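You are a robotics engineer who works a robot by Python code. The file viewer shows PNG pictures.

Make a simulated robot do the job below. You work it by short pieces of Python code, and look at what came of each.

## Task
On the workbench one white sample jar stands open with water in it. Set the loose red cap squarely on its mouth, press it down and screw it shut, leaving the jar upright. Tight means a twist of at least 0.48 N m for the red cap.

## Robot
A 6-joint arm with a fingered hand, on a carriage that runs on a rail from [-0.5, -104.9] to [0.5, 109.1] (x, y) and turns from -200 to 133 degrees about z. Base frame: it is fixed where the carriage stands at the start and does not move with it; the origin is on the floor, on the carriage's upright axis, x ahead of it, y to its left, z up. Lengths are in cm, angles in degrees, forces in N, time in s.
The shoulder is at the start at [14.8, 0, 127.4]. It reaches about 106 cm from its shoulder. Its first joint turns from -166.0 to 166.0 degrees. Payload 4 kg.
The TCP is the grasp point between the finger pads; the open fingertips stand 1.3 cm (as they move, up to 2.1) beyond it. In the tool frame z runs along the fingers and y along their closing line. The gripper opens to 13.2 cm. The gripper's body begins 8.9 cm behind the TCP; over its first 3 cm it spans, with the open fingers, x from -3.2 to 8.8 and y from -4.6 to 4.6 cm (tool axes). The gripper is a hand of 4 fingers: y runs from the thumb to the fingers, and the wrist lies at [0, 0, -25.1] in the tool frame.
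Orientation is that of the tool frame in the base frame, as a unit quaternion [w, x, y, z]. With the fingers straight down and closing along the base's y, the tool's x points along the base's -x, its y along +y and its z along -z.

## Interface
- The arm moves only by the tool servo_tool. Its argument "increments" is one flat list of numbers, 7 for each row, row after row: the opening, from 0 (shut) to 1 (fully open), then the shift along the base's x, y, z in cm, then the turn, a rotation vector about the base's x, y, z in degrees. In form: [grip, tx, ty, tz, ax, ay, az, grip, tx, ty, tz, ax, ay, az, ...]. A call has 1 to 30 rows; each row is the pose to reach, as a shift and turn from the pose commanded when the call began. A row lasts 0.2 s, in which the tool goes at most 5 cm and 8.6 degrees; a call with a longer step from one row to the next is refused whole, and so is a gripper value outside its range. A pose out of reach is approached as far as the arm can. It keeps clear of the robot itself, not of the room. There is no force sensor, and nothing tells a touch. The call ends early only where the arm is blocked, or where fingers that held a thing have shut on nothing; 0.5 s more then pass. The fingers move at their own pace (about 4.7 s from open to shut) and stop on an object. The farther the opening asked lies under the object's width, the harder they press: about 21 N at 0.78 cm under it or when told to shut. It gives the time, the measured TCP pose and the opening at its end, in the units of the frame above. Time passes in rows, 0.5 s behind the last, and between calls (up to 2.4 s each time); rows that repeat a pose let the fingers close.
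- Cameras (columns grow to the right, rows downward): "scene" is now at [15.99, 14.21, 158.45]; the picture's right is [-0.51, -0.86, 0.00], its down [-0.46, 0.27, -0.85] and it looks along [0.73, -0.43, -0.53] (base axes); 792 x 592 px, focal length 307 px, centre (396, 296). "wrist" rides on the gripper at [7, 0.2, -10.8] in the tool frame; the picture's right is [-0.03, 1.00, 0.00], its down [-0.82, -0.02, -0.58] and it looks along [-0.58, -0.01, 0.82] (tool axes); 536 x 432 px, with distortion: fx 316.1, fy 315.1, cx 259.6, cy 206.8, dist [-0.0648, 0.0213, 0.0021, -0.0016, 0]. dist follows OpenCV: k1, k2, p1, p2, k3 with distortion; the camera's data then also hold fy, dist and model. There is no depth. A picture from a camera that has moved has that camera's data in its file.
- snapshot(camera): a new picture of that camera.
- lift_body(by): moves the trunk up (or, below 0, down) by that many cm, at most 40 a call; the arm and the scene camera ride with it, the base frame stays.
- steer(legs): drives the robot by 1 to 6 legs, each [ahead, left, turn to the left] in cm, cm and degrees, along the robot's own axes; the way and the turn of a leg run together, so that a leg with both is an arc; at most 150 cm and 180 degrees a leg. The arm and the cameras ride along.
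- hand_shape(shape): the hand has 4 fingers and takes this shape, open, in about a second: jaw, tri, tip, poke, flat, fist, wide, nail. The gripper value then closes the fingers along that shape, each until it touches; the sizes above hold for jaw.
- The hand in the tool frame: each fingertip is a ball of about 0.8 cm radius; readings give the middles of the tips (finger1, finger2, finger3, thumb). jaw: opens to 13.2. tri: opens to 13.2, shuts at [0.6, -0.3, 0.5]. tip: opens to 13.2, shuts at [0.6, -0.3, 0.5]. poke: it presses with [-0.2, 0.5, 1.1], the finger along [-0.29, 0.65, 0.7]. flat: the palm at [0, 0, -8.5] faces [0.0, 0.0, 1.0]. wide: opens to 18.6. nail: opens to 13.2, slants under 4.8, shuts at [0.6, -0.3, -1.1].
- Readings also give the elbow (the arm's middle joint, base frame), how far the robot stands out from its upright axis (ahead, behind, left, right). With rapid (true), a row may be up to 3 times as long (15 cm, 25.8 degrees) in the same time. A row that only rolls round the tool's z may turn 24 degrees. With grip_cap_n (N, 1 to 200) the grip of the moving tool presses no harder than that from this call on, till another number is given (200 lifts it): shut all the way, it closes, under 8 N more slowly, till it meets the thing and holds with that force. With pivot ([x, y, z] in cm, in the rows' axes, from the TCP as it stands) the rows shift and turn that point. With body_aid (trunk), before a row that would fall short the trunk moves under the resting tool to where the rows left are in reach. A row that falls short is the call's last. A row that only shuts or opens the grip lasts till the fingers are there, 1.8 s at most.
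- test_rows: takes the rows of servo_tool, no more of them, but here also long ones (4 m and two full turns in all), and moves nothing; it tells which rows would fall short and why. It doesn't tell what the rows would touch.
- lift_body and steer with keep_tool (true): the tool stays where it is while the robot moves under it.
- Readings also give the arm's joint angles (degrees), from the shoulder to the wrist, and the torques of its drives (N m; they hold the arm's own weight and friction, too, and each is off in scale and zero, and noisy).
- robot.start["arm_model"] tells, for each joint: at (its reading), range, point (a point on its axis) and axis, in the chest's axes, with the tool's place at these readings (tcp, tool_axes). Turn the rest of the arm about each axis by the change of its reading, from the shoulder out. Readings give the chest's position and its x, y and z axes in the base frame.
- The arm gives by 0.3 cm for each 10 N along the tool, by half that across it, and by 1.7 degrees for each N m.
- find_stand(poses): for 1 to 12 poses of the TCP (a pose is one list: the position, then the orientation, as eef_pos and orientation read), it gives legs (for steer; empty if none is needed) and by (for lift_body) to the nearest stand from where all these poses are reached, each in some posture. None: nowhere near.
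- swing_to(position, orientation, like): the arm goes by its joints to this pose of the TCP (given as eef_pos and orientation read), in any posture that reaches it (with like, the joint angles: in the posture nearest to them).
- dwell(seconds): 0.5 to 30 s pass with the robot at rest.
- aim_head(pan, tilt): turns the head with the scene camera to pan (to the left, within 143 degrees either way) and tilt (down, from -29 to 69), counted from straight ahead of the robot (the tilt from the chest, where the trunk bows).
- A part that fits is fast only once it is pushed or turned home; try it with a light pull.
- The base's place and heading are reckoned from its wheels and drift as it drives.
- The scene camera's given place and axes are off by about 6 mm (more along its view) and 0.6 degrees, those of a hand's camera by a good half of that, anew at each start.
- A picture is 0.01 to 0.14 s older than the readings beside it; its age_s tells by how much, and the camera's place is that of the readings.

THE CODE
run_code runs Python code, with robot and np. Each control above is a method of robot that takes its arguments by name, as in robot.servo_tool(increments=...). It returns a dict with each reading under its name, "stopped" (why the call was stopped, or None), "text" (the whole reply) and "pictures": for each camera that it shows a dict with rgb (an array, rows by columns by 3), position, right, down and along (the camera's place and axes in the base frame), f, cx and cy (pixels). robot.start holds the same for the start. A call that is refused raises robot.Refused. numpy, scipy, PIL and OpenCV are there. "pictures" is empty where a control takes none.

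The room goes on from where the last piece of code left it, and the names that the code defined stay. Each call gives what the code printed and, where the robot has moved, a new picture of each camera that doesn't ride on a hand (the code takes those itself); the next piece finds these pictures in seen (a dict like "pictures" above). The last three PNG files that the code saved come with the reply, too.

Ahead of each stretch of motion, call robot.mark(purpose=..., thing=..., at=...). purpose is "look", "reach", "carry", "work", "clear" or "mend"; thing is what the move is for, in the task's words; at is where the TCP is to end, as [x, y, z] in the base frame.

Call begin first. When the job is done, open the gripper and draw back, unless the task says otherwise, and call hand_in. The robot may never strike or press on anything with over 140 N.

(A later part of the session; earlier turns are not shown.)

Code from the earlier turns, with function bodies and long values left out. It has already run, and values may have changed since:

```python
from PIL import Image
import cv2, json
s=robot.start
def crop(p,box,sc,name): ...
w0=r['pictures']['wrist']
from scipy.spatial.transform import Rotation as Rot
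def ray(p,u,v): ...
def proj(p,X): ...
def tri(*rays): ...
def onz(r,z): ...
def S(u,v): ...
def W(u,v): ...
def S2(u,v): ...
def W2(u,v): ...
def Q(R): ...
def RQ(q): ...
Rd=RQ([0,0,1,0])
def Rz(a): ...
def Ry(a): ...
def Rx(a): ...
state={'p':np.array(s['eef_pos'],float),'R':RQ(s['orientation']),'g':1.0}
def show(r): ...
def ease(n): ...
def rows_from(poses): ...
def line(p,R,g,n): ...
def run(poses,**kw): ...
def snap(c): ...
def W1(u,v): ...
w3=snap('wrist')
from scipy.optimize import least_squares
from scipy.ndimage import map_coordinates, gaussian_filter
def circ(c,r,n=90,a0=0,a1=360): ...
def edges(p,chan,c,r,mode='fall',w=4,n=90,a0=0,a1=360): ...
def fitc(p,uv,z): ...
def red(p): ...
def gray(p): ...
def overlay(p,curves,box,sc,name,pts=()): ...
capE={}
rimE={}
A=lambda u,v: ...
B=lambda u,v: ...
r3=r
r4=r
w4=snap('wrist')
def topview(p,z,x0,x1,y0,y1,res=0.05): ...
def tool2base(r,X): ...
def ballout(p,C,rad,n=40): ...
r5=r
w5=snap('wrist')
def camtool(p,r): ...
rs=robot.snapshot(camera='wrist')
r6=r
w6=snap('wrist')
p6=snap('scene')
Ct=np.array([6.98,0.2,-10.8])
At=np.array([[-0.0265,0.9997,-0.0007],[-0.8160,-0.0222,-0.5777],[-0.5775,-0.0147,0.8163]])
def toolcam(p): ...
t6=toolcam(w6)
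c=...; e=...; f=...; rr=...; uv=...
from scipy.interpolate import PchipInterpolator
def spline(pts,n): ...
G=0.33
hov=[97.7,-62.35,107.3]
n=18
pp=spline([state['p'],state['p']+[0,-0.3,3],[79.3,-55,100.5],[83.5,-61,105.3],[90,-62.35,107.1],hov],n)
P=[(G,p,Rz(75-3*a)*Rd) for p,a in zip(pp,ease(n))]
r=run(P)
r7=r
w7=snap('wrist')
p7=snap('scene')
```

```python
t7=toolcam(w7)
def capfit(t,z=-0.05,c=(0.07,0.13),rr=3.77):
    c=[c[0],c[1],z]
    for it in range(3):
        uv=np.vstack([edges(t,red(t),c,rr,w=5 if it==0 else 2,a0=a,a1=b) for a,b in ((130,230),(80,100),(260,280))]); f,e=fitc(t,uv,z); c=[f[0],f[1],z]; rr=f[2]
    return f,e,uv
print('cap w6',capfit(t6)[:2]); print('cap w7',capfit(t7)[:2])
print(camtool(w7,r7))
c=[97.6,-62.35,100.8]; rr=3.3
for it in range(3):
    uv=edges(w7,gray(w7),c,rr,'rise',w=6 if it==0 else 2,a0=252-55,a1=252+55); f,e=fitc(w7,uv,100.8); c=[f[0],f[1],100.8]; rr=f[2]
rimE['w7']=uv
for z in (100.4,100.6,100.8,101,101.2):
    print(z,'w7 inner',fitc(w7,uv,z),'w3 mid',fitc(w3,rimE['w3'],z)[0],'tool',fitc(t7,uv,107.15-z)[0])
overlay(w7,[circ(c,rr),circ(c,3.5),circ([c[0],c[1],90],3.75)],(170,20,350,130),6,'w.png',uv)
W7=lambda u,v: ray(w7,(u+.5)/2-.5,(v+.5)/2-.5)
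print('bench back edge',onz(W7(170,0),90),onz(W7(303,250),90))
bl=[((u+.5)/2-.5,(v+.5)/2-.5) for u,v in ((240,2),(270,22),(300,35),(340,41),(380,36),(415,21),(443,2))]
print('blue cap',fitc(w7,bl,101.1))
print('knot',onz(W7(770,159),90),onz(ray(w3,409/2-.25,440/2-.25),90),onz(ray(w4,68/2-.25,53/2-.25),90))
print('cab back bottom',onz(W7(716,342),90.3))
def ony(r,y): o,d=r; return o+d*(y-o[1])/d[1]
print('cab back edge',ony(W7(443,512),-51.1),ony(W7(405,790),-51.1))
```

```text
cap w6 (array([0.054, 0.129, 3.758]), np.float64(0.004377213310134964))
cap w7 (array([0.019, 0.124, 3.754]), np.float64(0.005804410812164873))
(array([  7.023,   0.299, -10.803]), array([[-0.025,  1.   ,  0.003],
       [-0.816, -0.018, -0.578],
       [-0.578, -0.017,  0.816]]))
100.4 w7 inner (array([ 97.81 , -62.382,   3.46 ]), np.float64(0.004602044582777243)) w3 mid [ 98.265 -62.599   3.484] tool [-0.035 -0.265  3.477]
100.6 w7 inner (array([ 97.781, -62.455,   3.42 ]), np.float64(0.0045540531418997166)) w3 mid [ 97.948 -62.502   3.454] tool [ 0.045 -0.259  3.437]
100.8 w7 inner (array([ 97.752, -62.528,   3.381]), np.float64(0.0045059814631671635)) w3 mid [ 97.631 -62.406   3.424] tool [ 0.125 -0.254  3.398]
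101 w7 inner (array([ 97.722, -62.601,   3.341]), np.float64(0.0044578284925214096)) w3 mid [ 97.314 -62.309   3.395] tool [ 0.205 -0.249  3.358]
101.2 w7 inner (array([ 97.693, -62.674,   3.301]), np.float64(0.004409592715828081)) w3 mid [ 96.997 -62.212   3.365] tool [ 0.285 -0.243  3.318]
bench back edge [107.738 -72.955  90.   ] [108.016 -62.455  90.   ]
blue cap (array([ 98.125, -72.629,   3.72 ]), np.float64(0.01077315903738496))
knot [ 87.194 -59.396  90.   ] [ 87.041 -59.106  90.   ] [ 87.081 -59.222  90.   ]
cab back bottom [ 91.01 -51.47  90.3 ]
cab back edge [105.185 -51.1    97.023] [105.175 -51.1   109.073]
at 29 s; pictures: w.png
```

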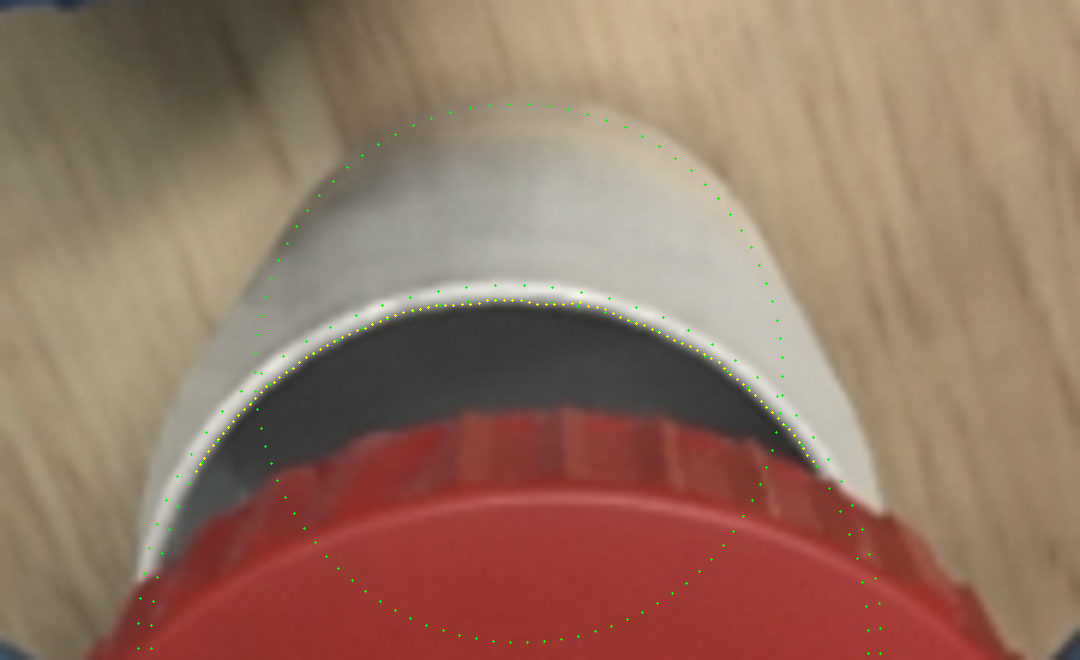

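```python
robot.mark(purpose='carry',thing='red cap',at=[97.95,-62.55,101.2])
R72=state['R']
r=run(line([97.99,-62.57,102.9],R72,G,5)); r8=r
w8=snap('wrist'); p8=snap('scene')
print(w7['position'],w8['position'])
crop(w8,(0,0,536,432),2,'w.png')
crop(p8,(270,220,380,330),9,'b.png')
t8=toolcam(w8); print(capfit(t8)[:2])
```

```text
t 30.3 pos [98.05, -62.6, 102.79] yaw/ry/rx [71.86  0.21 -0.29] w 6.03 stop None
   q [2.6, 44.3, 0.0, 62.5, -0.3, 73.3, -163.8] tau [-2.1, -29.7, -1.37, -8.46, -0.06, -0.01, -0.14]
[ 95.25 -68.78 117.88] [ 95.6  -69.24 113.42]
(array([0.028, 0.122, 3.753]), np.float64(0.0073251584610165565))
at 30 s; pictures: scene, w.png, b.png
```

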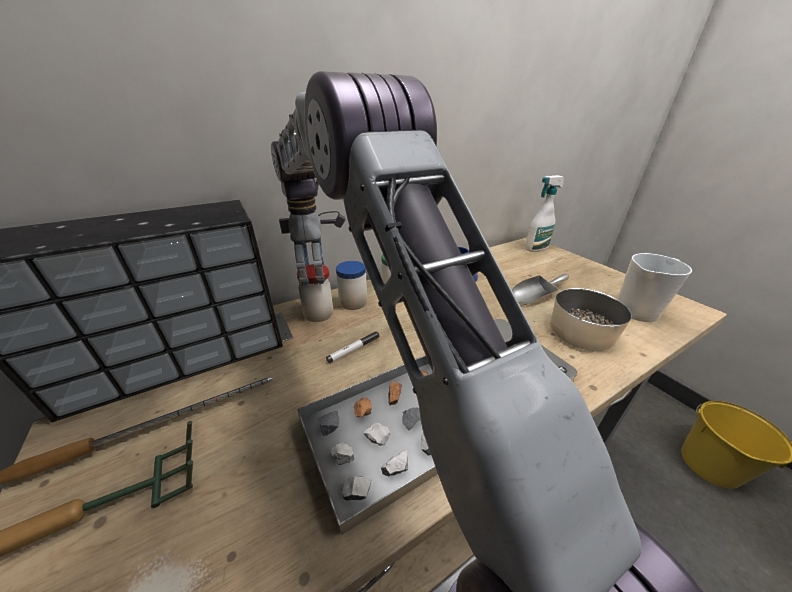

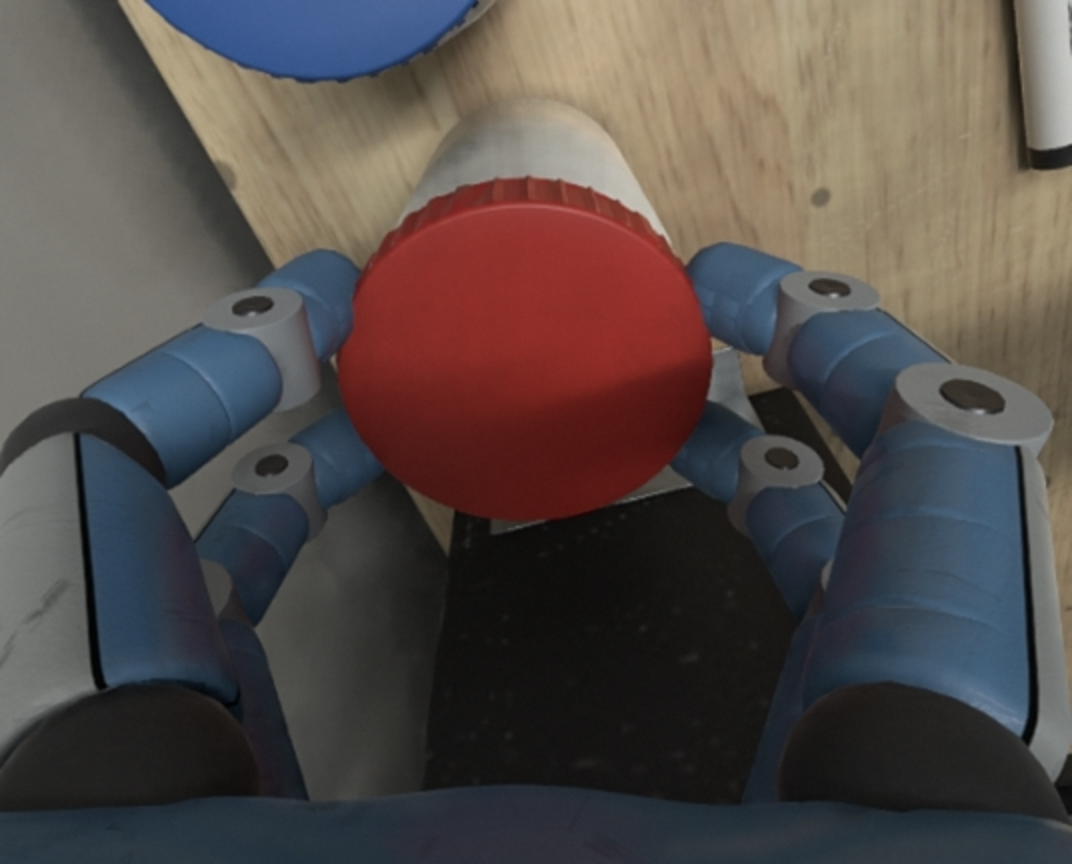

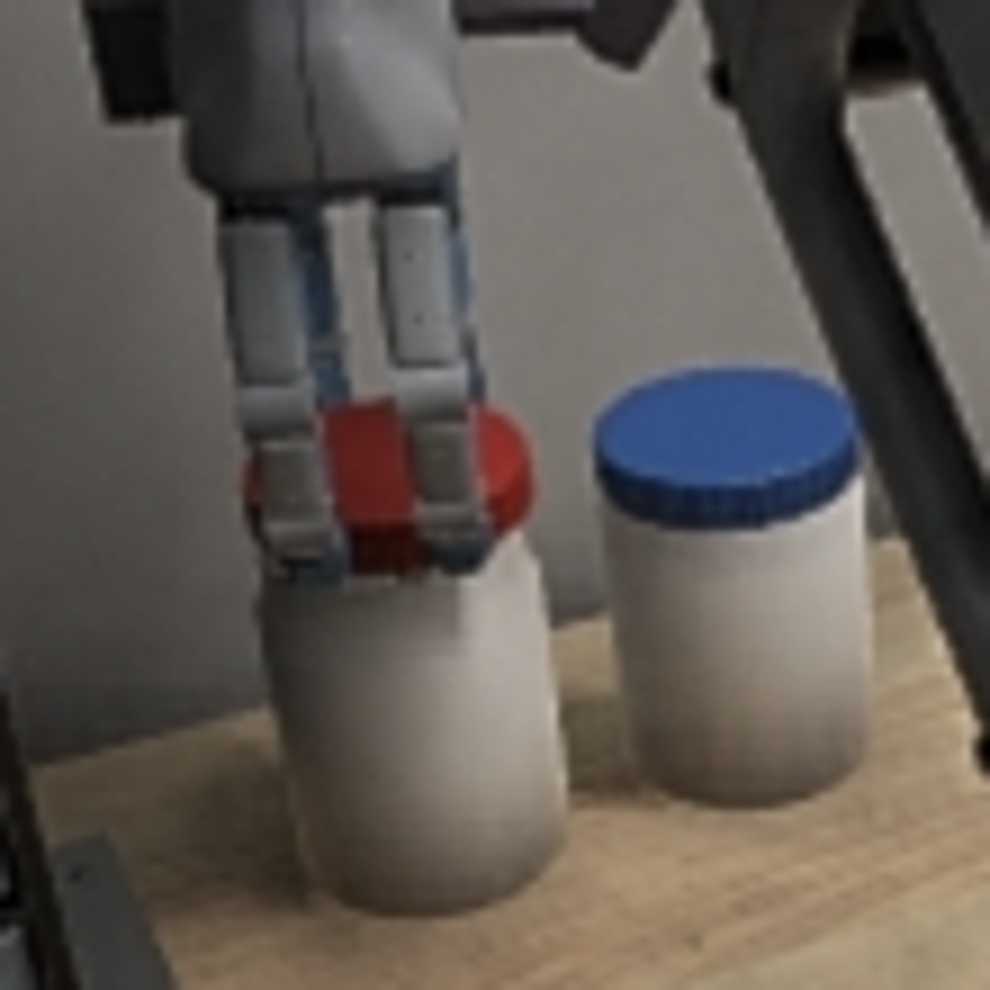

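```python
def camat(p,pos,R):
    q=dict(p); q['position']=np.array(pos)+R.apply(Ct); q['right'],q['down'],q['along']=R.apply(At); return q
def toolof(p):
    M=np.array([p['right'],p['down'],p['along']]); R=Rot.align_vectors(M,At)[0]
    return np.array(p['position'])-R.apply(Ct),R
def hp(T):
    g=T.astype(np.float32).mean(2); return gaussian_filter(g,1)-gaussian_filter(g,8)
def woodmask(T):
    T=T.astype(float); return (T[...,0]-T[...,2]>18)&(T[...,1]>0.72*T[...,0])&(T[...,0]>50)
def match(pa,pb,bx=(76,108,-76,-50),res=0.04,h=24,sr=16):
    Ta=topview(pa,90,*bx,res); Tb=topview(pb,90,*bx,res); a=hp(Ta); b=hp(Tb); ma=woodmask(Ta); mb=woodmask(Tb)
    X=[];U=[]
    for i in range(h+sr+10,a.shape[0]-h-sr-10,20):
        for j in range(h+sr+10,a.shape[1]-h-sr-10,20):
            if ma[i-h-8:i+h+8,j-h-8:j+h+8].mean()<.995 or mb[i-h-8:i+h+8,j-h-8:j+h+8].mean()<.995: continue
            m=cv2.matchTemplate(b[i-h-sr:i+h+sr,j-h-sr:j+h+sr],a[i-h:i+h,j-h:j+h],cv2.TM_CCOEFF_NORMED)
            k,l=np.unravel_index(m.argmax(),m.shape)
            if m.max()<.7 or min(k,l)==0 or max(k,l)==2*sr: continue
            dk=.5*(m[k-1,l]-m[k+1,l])/(m[k-1,l]-2*m[k,l]+m[k+1,l]); dl=.5*(m[k,l-1]-m[k,l+1])/(m[k,l-1]-2*m[k,l]+m[k,l+1])
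            X.append([bx[0]+i*res,bx[2]+j*res,90]); U.append(proj(pb,[bx[0]+(i+k-sr+dk)*res,bx[2]+(j+l-sr+dl)*res,90])[0])
    return np.array(X),np.array(U)
def blue(p):
    a=np.asarray(p['rgb']).astype(float); return a[...,2]-a[...,0]
X,U=match(w7,w8); print(len(X))
ub7=edges(w7,blue(w7),[98.12,-72.63,101.1],3.72,w=3,n=30,a0=55,a1=115)
bc,_=fitc(w7,ub7,101.1); print('blue7',bc)
Xb=np.array([onz(ray(w7,*q),101.1) for q in ub7])
bc=least_squares(lambda a:np.linalg.norm(Xb[:,:2]-a,axis=1)-3.75,bc[:2]).x; print(bc)
ub8=edges(w8,blue(w8),[*bc,101.1],3.75,w=6,n=30,a0=55,a1=115)
pos8,R8=toolof(w8)
def res(a):
    q=camat(w8,pos8+a[:3],Rot.from_rotvec(a[3:],degrees=True)*R8)
    e=(proj(q,X)-U).ravel()/0.3
    Y=np.array([onz(ray(q,*u),101.1) for u in ub8]); e2=(np.linalg.norm(Y[:,:2]-bc,axis=1)-3.75)/0.04
    return np.r_[e,e2,a[:3]/.15,a[3:]/.2]
f=least_squares(res,np.zeros(6),loss='soft_l1'); print(f.x,np.median(np.abs(f.fun)))
pos=pos8+f.x[:3]; R=Rot.from_rotvec(f.x[3:],degrees=True)*R8
print('tool7',toolof(w7)[0],(toolof(w7)[1]*Rd.inv()).as_euler('zyx',degrees=True))
print('tool8',pos,(R*Rd.inv()).as_euler('zyx',degrees=True),'cap centre',pos+R.apply([0.03,0.124,1.45]),'rim 97.75 -62.53')
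q8=camat(w8,pos,R)
overlay(q8,[circ([97.75,-62.53,z],3.75) for z in (90,99.3)],(170,20,350,150),6,'w.png')
```

```text
150
blue7 [ 98.133 -72.469   3.563]
[ 98.136 -72.67 ]
[ 0.014 -0.034  0.1    0.013 -0.23   0.047] 0.167905890920332
tool7 [ 97.577 -62.264 107.039] [71.951  0.138 -0.308]
tool8 [ 97.915 -62.758 102.674] [71.99   0.044 -0.294] cap centre [ 97.787 -62.755 101.224] rim 97.75 -62.53
at 30 s; pictures: w.png
```

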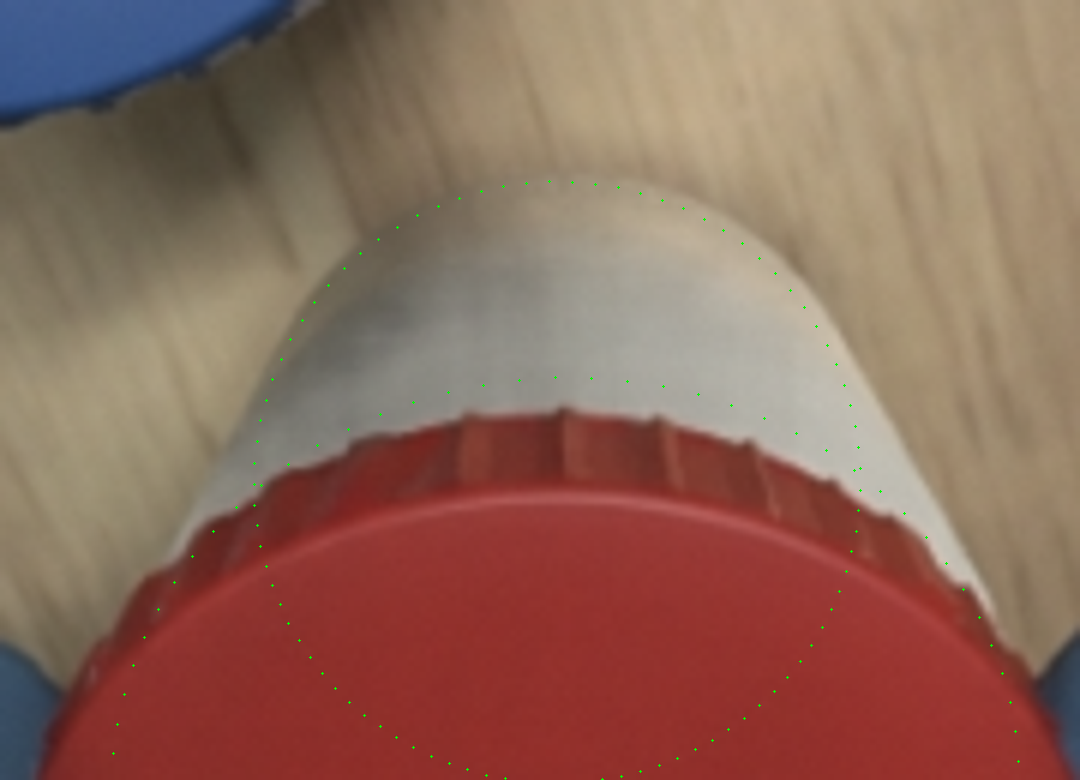

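```python
robot.mark(purpose='carry',thing='red cap',at=[97.93,-62.42,101.3])
P=[(G,[97.94,-62.42,z],R72) for z in (102.75,102.45,102.1,101.8,101.5,101.3)]
r=run(P); r9=r; print(r['fingertips'])
w9=snap('wrist'); p9=snap('scene')
print(toolof(w9)[0]); print(capfit(toolcam(w9))[:2])
crop(w9,(0,0,536,432),2,'w.png')
crop(p9,(270,220,380,330),9,'b.png')
```

```text
t 31.9 pos [97.9, -62.44, 101.32] yaw/ry/rx [71.86  0.21 -0.29] w 6.03 stop None
   q [2.4, 44.6, 0.0, 64.1, -0.3, 71.4, -163.6] tau [-1.69, -26.33, -1.4, -7.85, -0.02, 0.14, -0.05]
[[1.8, 3.9, 0.46], [-1.82, 3.85, 0.54], [-1.78, -3.82, 0.45], [1.89, -3.76, 0.54]]
[ 98.007 -62.509 101.288]
(array([0.013, 0.118, 3.759]), np.float64(0.005833327420091905))
at 32 s; pictures: scene, w.png, b.png
```

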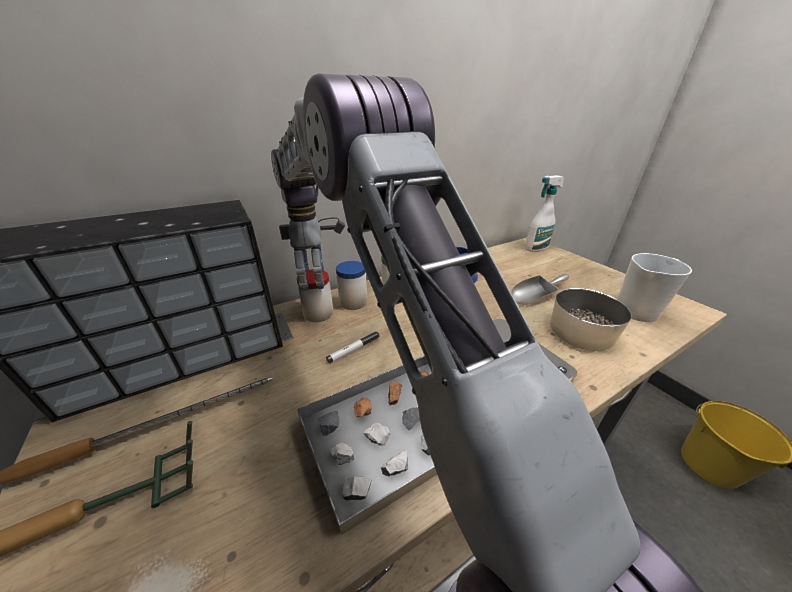

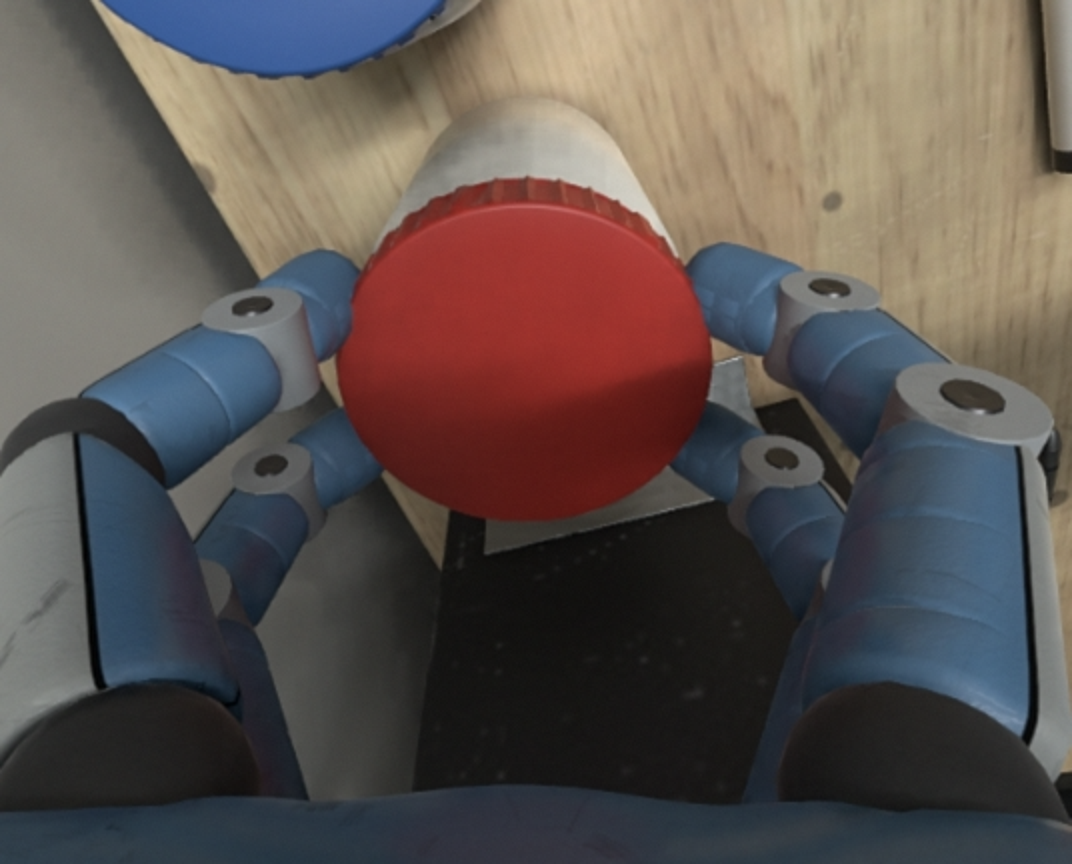

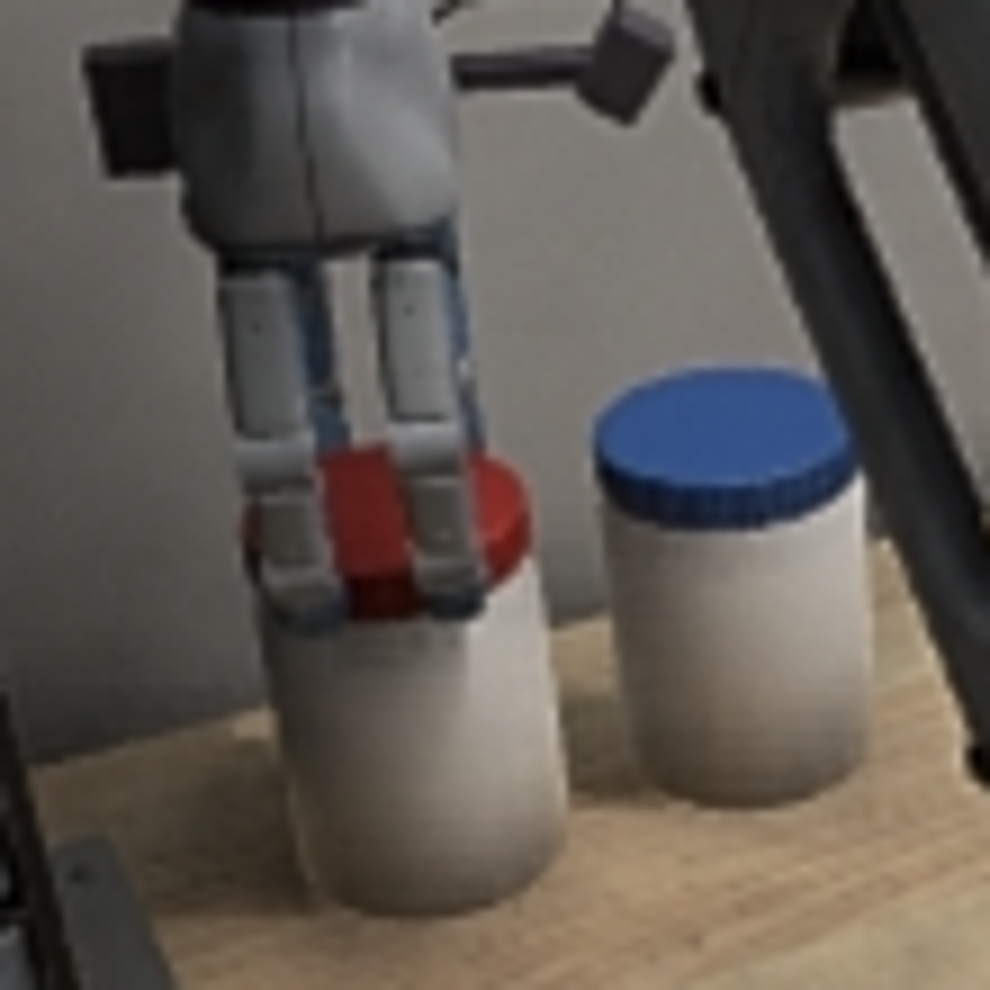

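```python
robot.mark(purpose='work',thing='red cap',at=[97.93,-62.45,101.1])
cx,cy=97.92,-62.44
yaw=72
def tw(y,z): return (G,[cx,cy,z],Rz(y)*Rd)
P=[tw(72,101.1),tw(72,100.95)]+[tw(72-80*a,100.95-0.05*a) for a in ease(8)]
r=run(P); yaw=-8; r10=r; print(r['fingertips'])
w10=snap('wrist'); p10=snap('scene')
print(toolof(w10)[0]); print(capfit(toolcam(w10))[:2])
def ribs(w):
    t=toolcam(w); f=capfit(t)[0]; k=3.757/f[2]
    c=Ct+(np.array([f[0],f[1],-0.05])-Ct)*k
    rows=[]
    for dz in np.linspace(0.2,1.4,30):
        uv=proj(t,circ(c+[0,0,dz],3.77,900,-45,45)); rows.append(map_coordinates(gray(t),[uv[:,1],uv[:,0]],order=1))
    return c,np.array(rows)
def ribpic(ws,name='c.png'):
    out=[]
    for w in ws:
        c,a=ribs(w); print('cap in hand',c); a=a-gaussian_filter(a,(0,40)); out.append(np.clip(128+a*10,0,255))
    Image.fromarray(np.vstack(out).astype(np.uint8)).save(name)
ribpic([w8,w9,w10])
crop(w10,(0,0,536,432),2,'w.png')
crop(p10,(270,220,380,330),9,'b.png')
```

```text
t 34.4 pos [97.99, -62.45, 101.35] yaw/ry/rx [-7.91 -0.24  0.21] w 6.03 stop None
   q [2.6, 44.4, 0.0, 64.7, 0.1, 70.7, -84.1] tau [-0.87, -23.68, -1.73, -6.05, -0.19, 0.47, -0.07]
[[1.83, 3.86, 0.48], [-1.82, 3.85, 0.54], [-1.78, -3.82, 0.45], [1.89, -3.76, 0.54]]
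[ 97.778 -62.442 101.156]
(array([0.014, 0.09 , 3.771]), np.float64(0.0072170171641072756))
cap in hand [ 0.021  0.122 -0.039]
cap in hand [ 0.016  0.118 -0.055]
cap in hand [ 0.039  0.09  -0.089]
at 34 s; pictures: scene, c.png, w.png, b.png
```

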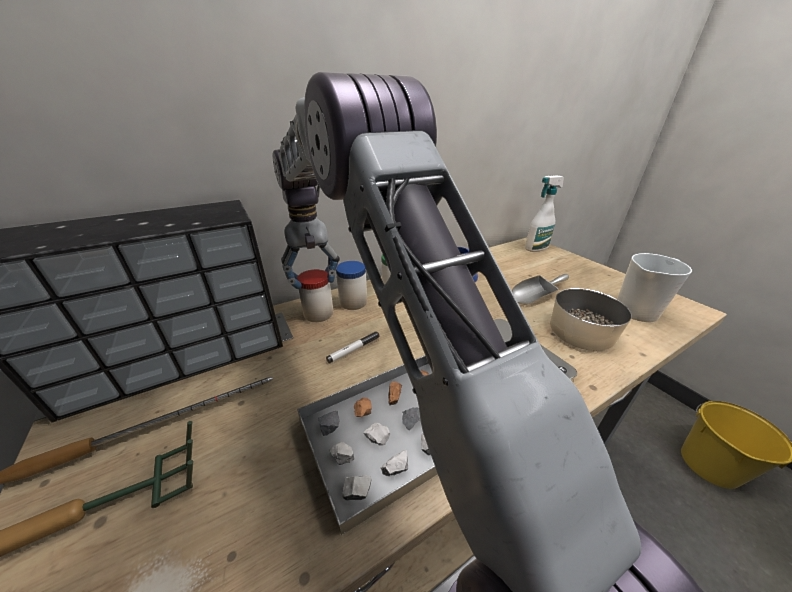

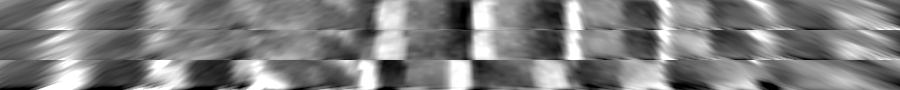

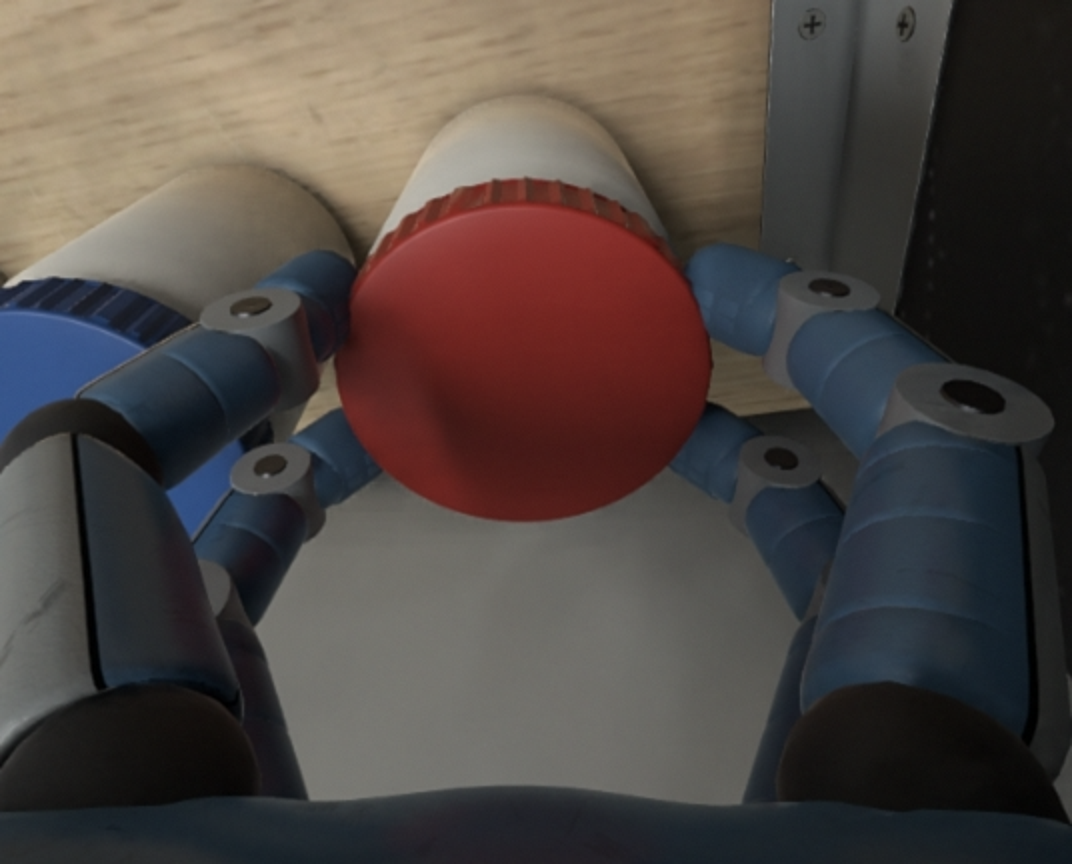

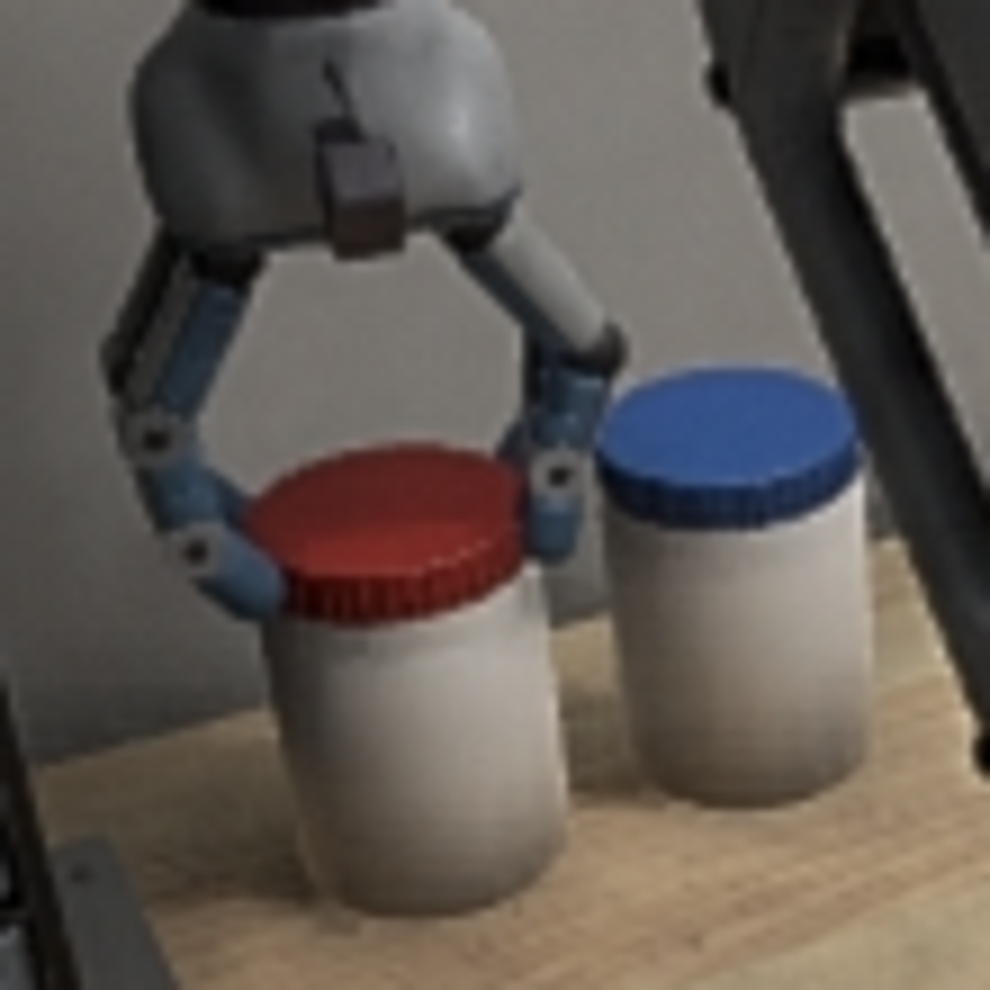

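```python
def turn(dy,z1,n):
    global yaw
    z0=state['p'][2]
    P=[tw(yaw-dy*a,z0+(z1-z0)*min(1,(i+1)/n*1.5)) for i,a in enumerate(ease(n))]
    r=run(P); yaw-=dy; print(r['fingertips'],'cmd yaw',yaw,'stands out',r['stands out'])
    w=snap('wrist'); p=snap('scene')
    pos,R=toolof(w); print('by camera',pos,(R*Rd.inv()).as_euler('zyx',degrees=True))
    crop(w,(0,0,536,432),2,'w.png'); crop(p,(270,220,380,330),9,'b.png')
    return r,w,p
r11,w11,p11=turn(135,100.6,11)
ribpic([w9,w10,w11])
```

```text
t 37.1 pos [97.86, -62.31, 101.13] yaw/ry/rx [-142.7    -0.4    -0.11] w 6.03 stop None
   q [2.5, 44.3, 0.0, 65.1, 0.0, 70.2, 50.9] tau [-1.22, -23.74, -1.61, -6.42, 0.03, -0.32, -0.05]
[[1.83, 3.86, 0.48], [-1.82, 3.85, 0.54], [-1.78, -3.82, 0.45], [1.89, -3.76, 0.54]] cmd yaw -143 stands out [106.4, 30.0, 192.8, 67.6]
by camera [ 97.915 -62.42  100.979] [-142.74    -0.324   -0.019]
cap in hand [ 0.016  0.118 -0.055]
cap in hand [ 0.039  0.09  -0.089]
cap in hand [ 0.029  0.098 -0.117]
at 37 s; pictures: scene, w.png, b.png, c.png
```

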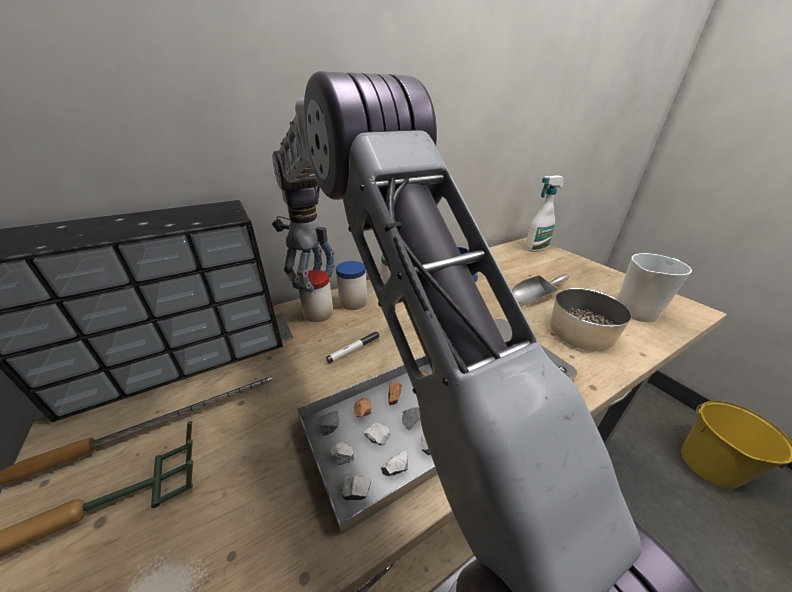

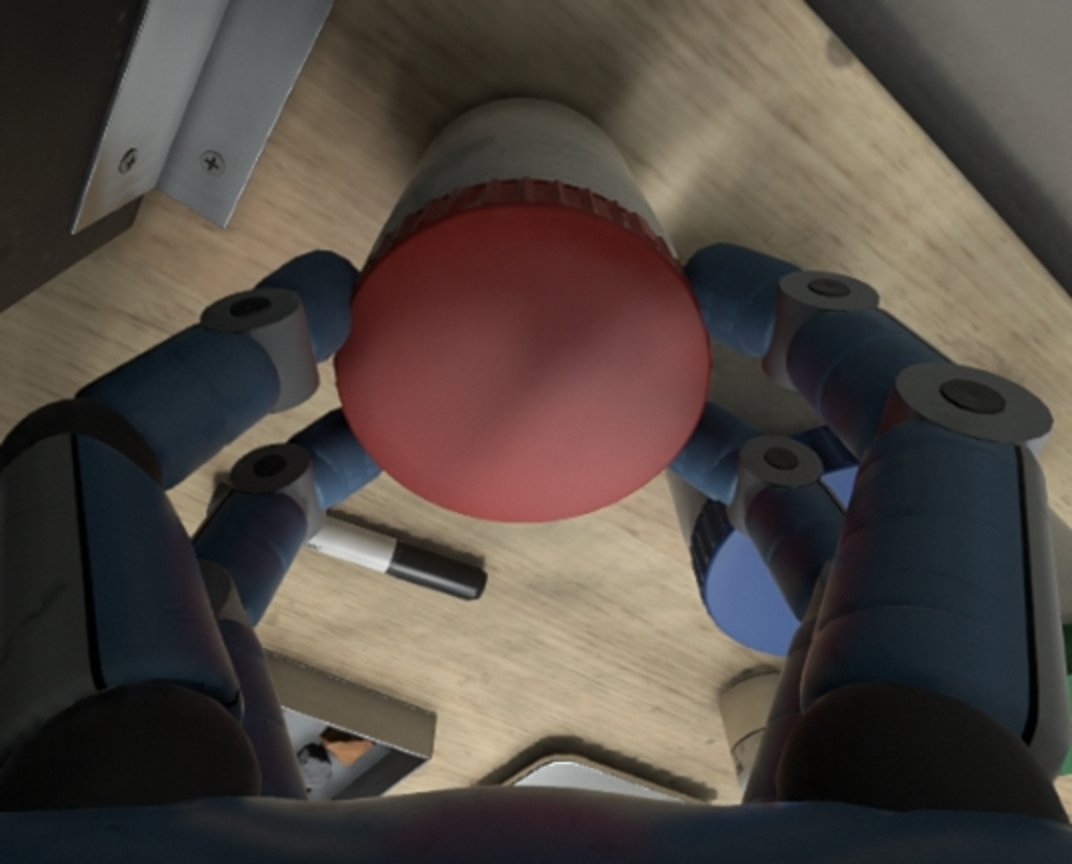

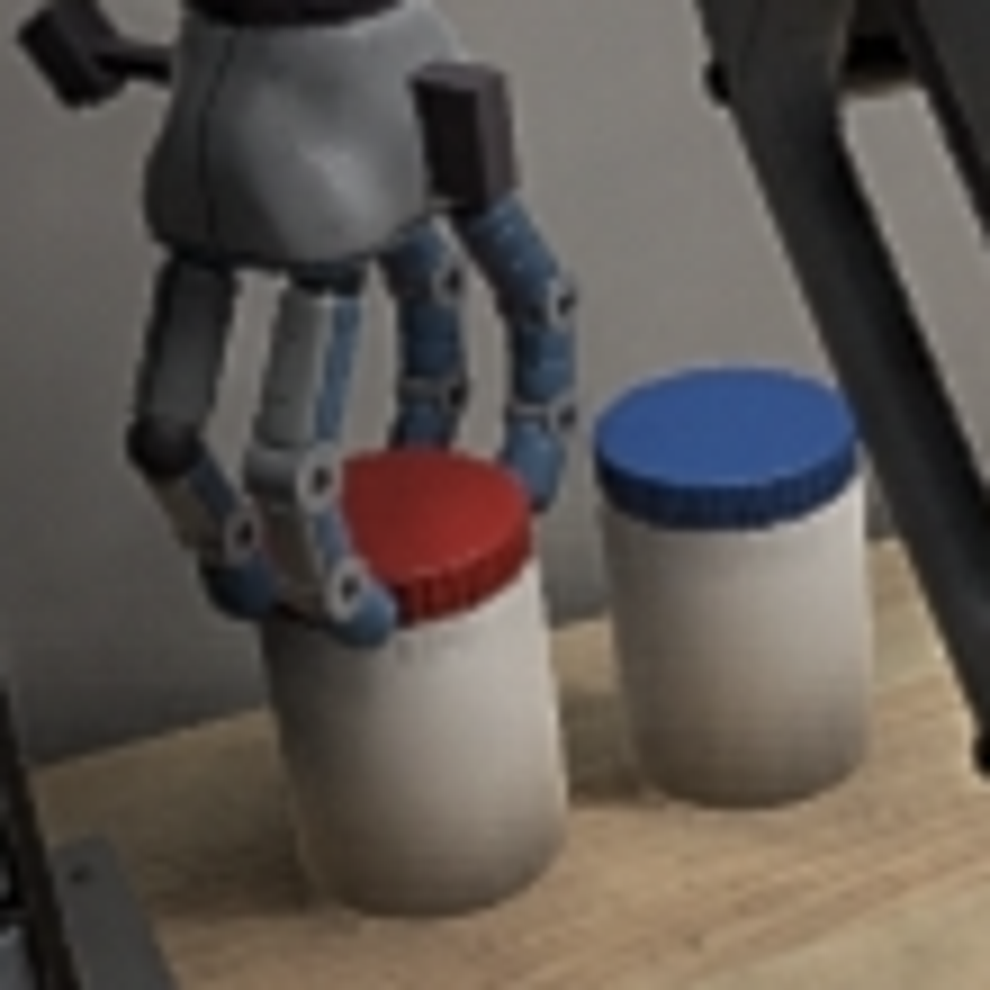

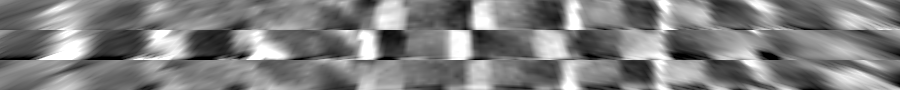

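```python
r12,w12,p12=turn(65,99.95,7)
ribpic([w9,w11,w12])
```

```text
t 39.0 pos [97.88, -62.44, 100.88] yaw/ry/rx [152.46  -0.36   0.03] w 5.99 stop None
   q [2.5, 44.7, 0.0, 64.7, 0.0, 70.3, 115.6] tau [-2.29, -16.17, -1.16, -1.88, 0.43, -0.7, 0.03]
[[1.83, 3.86, 0.48], [-1.82, 3.85, 0.54], [-1.83, -3.83, 0.35], [1.89, -3.76, 0.54]] cmd yaw -208 stands out [106.9, 30.0, 192.8, 67.6]
by camera [ 97.888 -62.567 100.938] [152.639  -0.295  -0.013]
cap in hand [ 0.016  0.118 -0.055]
cap in hand [ 0.029  0.098 -0.117]
cap in hand [ 0.017  0.145 -0.172]
at 39 s; pictures: scene, w.png, b.png, c.png
```

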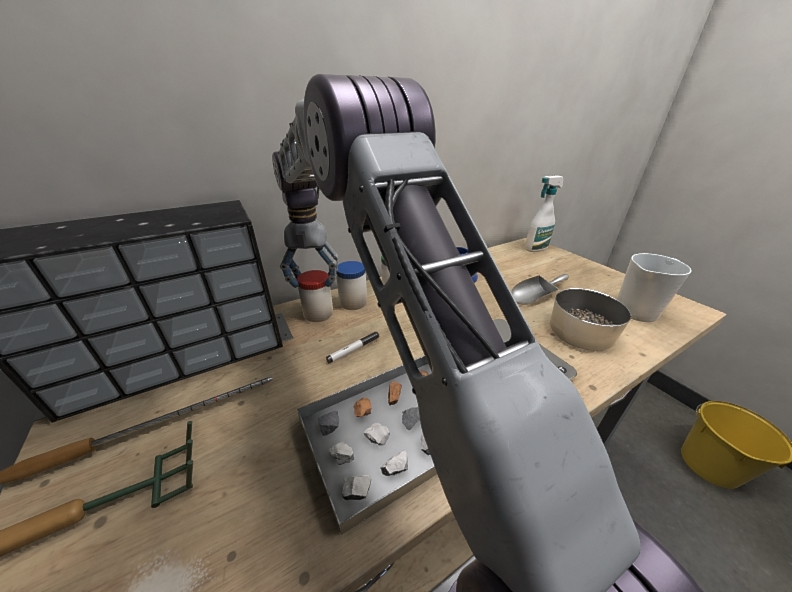

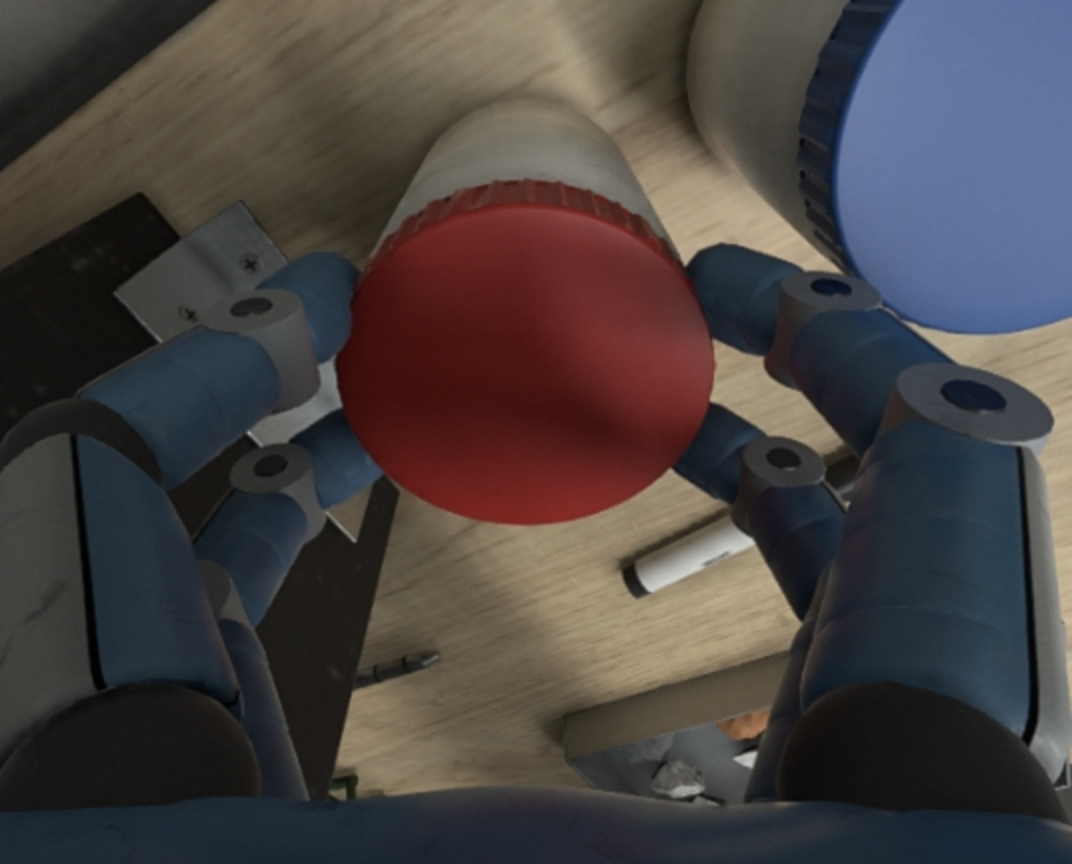

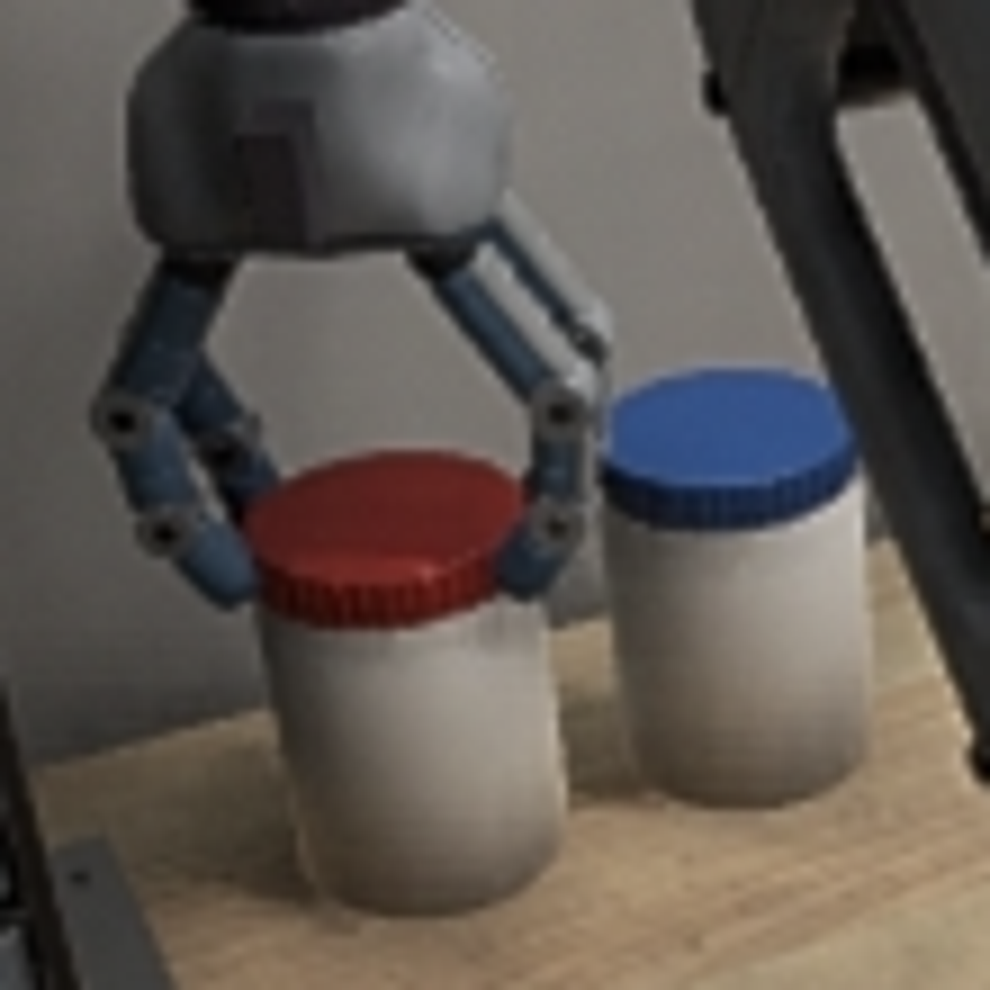

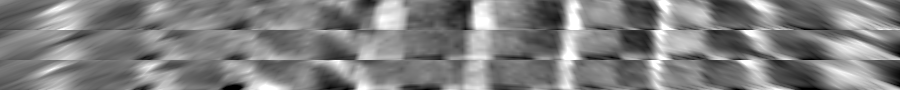

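```python
r13,w13,p13=turn(25,99.55,4)
ribpic([w9,w12,w13])
```

```text
t 40.2 pos [97.92, -62.51, 100.97] yaw/ry/rx [127.53  -0.62  -0.3 ] w 6.01 stop None
   q [2.5, 44.4, 0.0, 65.2, -0.3, 69.8, 140.6] tau [-1.33, -11.27, -1.09, 1.47, 0.24, 0.3, 0.14]
[[1.8, 3.74, 0.36], [-1.83, 3.86, 0.41], [-1.83, -3.83, 0.35], [1.89, -3.76, 0.54]] cmd yaw -233 stands out [105.5, 30.0, 192.8, 67.6]
by camera [ 97.958 -62.548 100.885] [127.644  -0.648  -0.299]
cap in hand [ 0.016  0.118 -0.055]
cap in hand [ 0.017  0.145 -0.172]
cap in hand [ 0.036  0.119 -0.221]
at 40 s; pictures: scene, w.png, b.png, c.png
```

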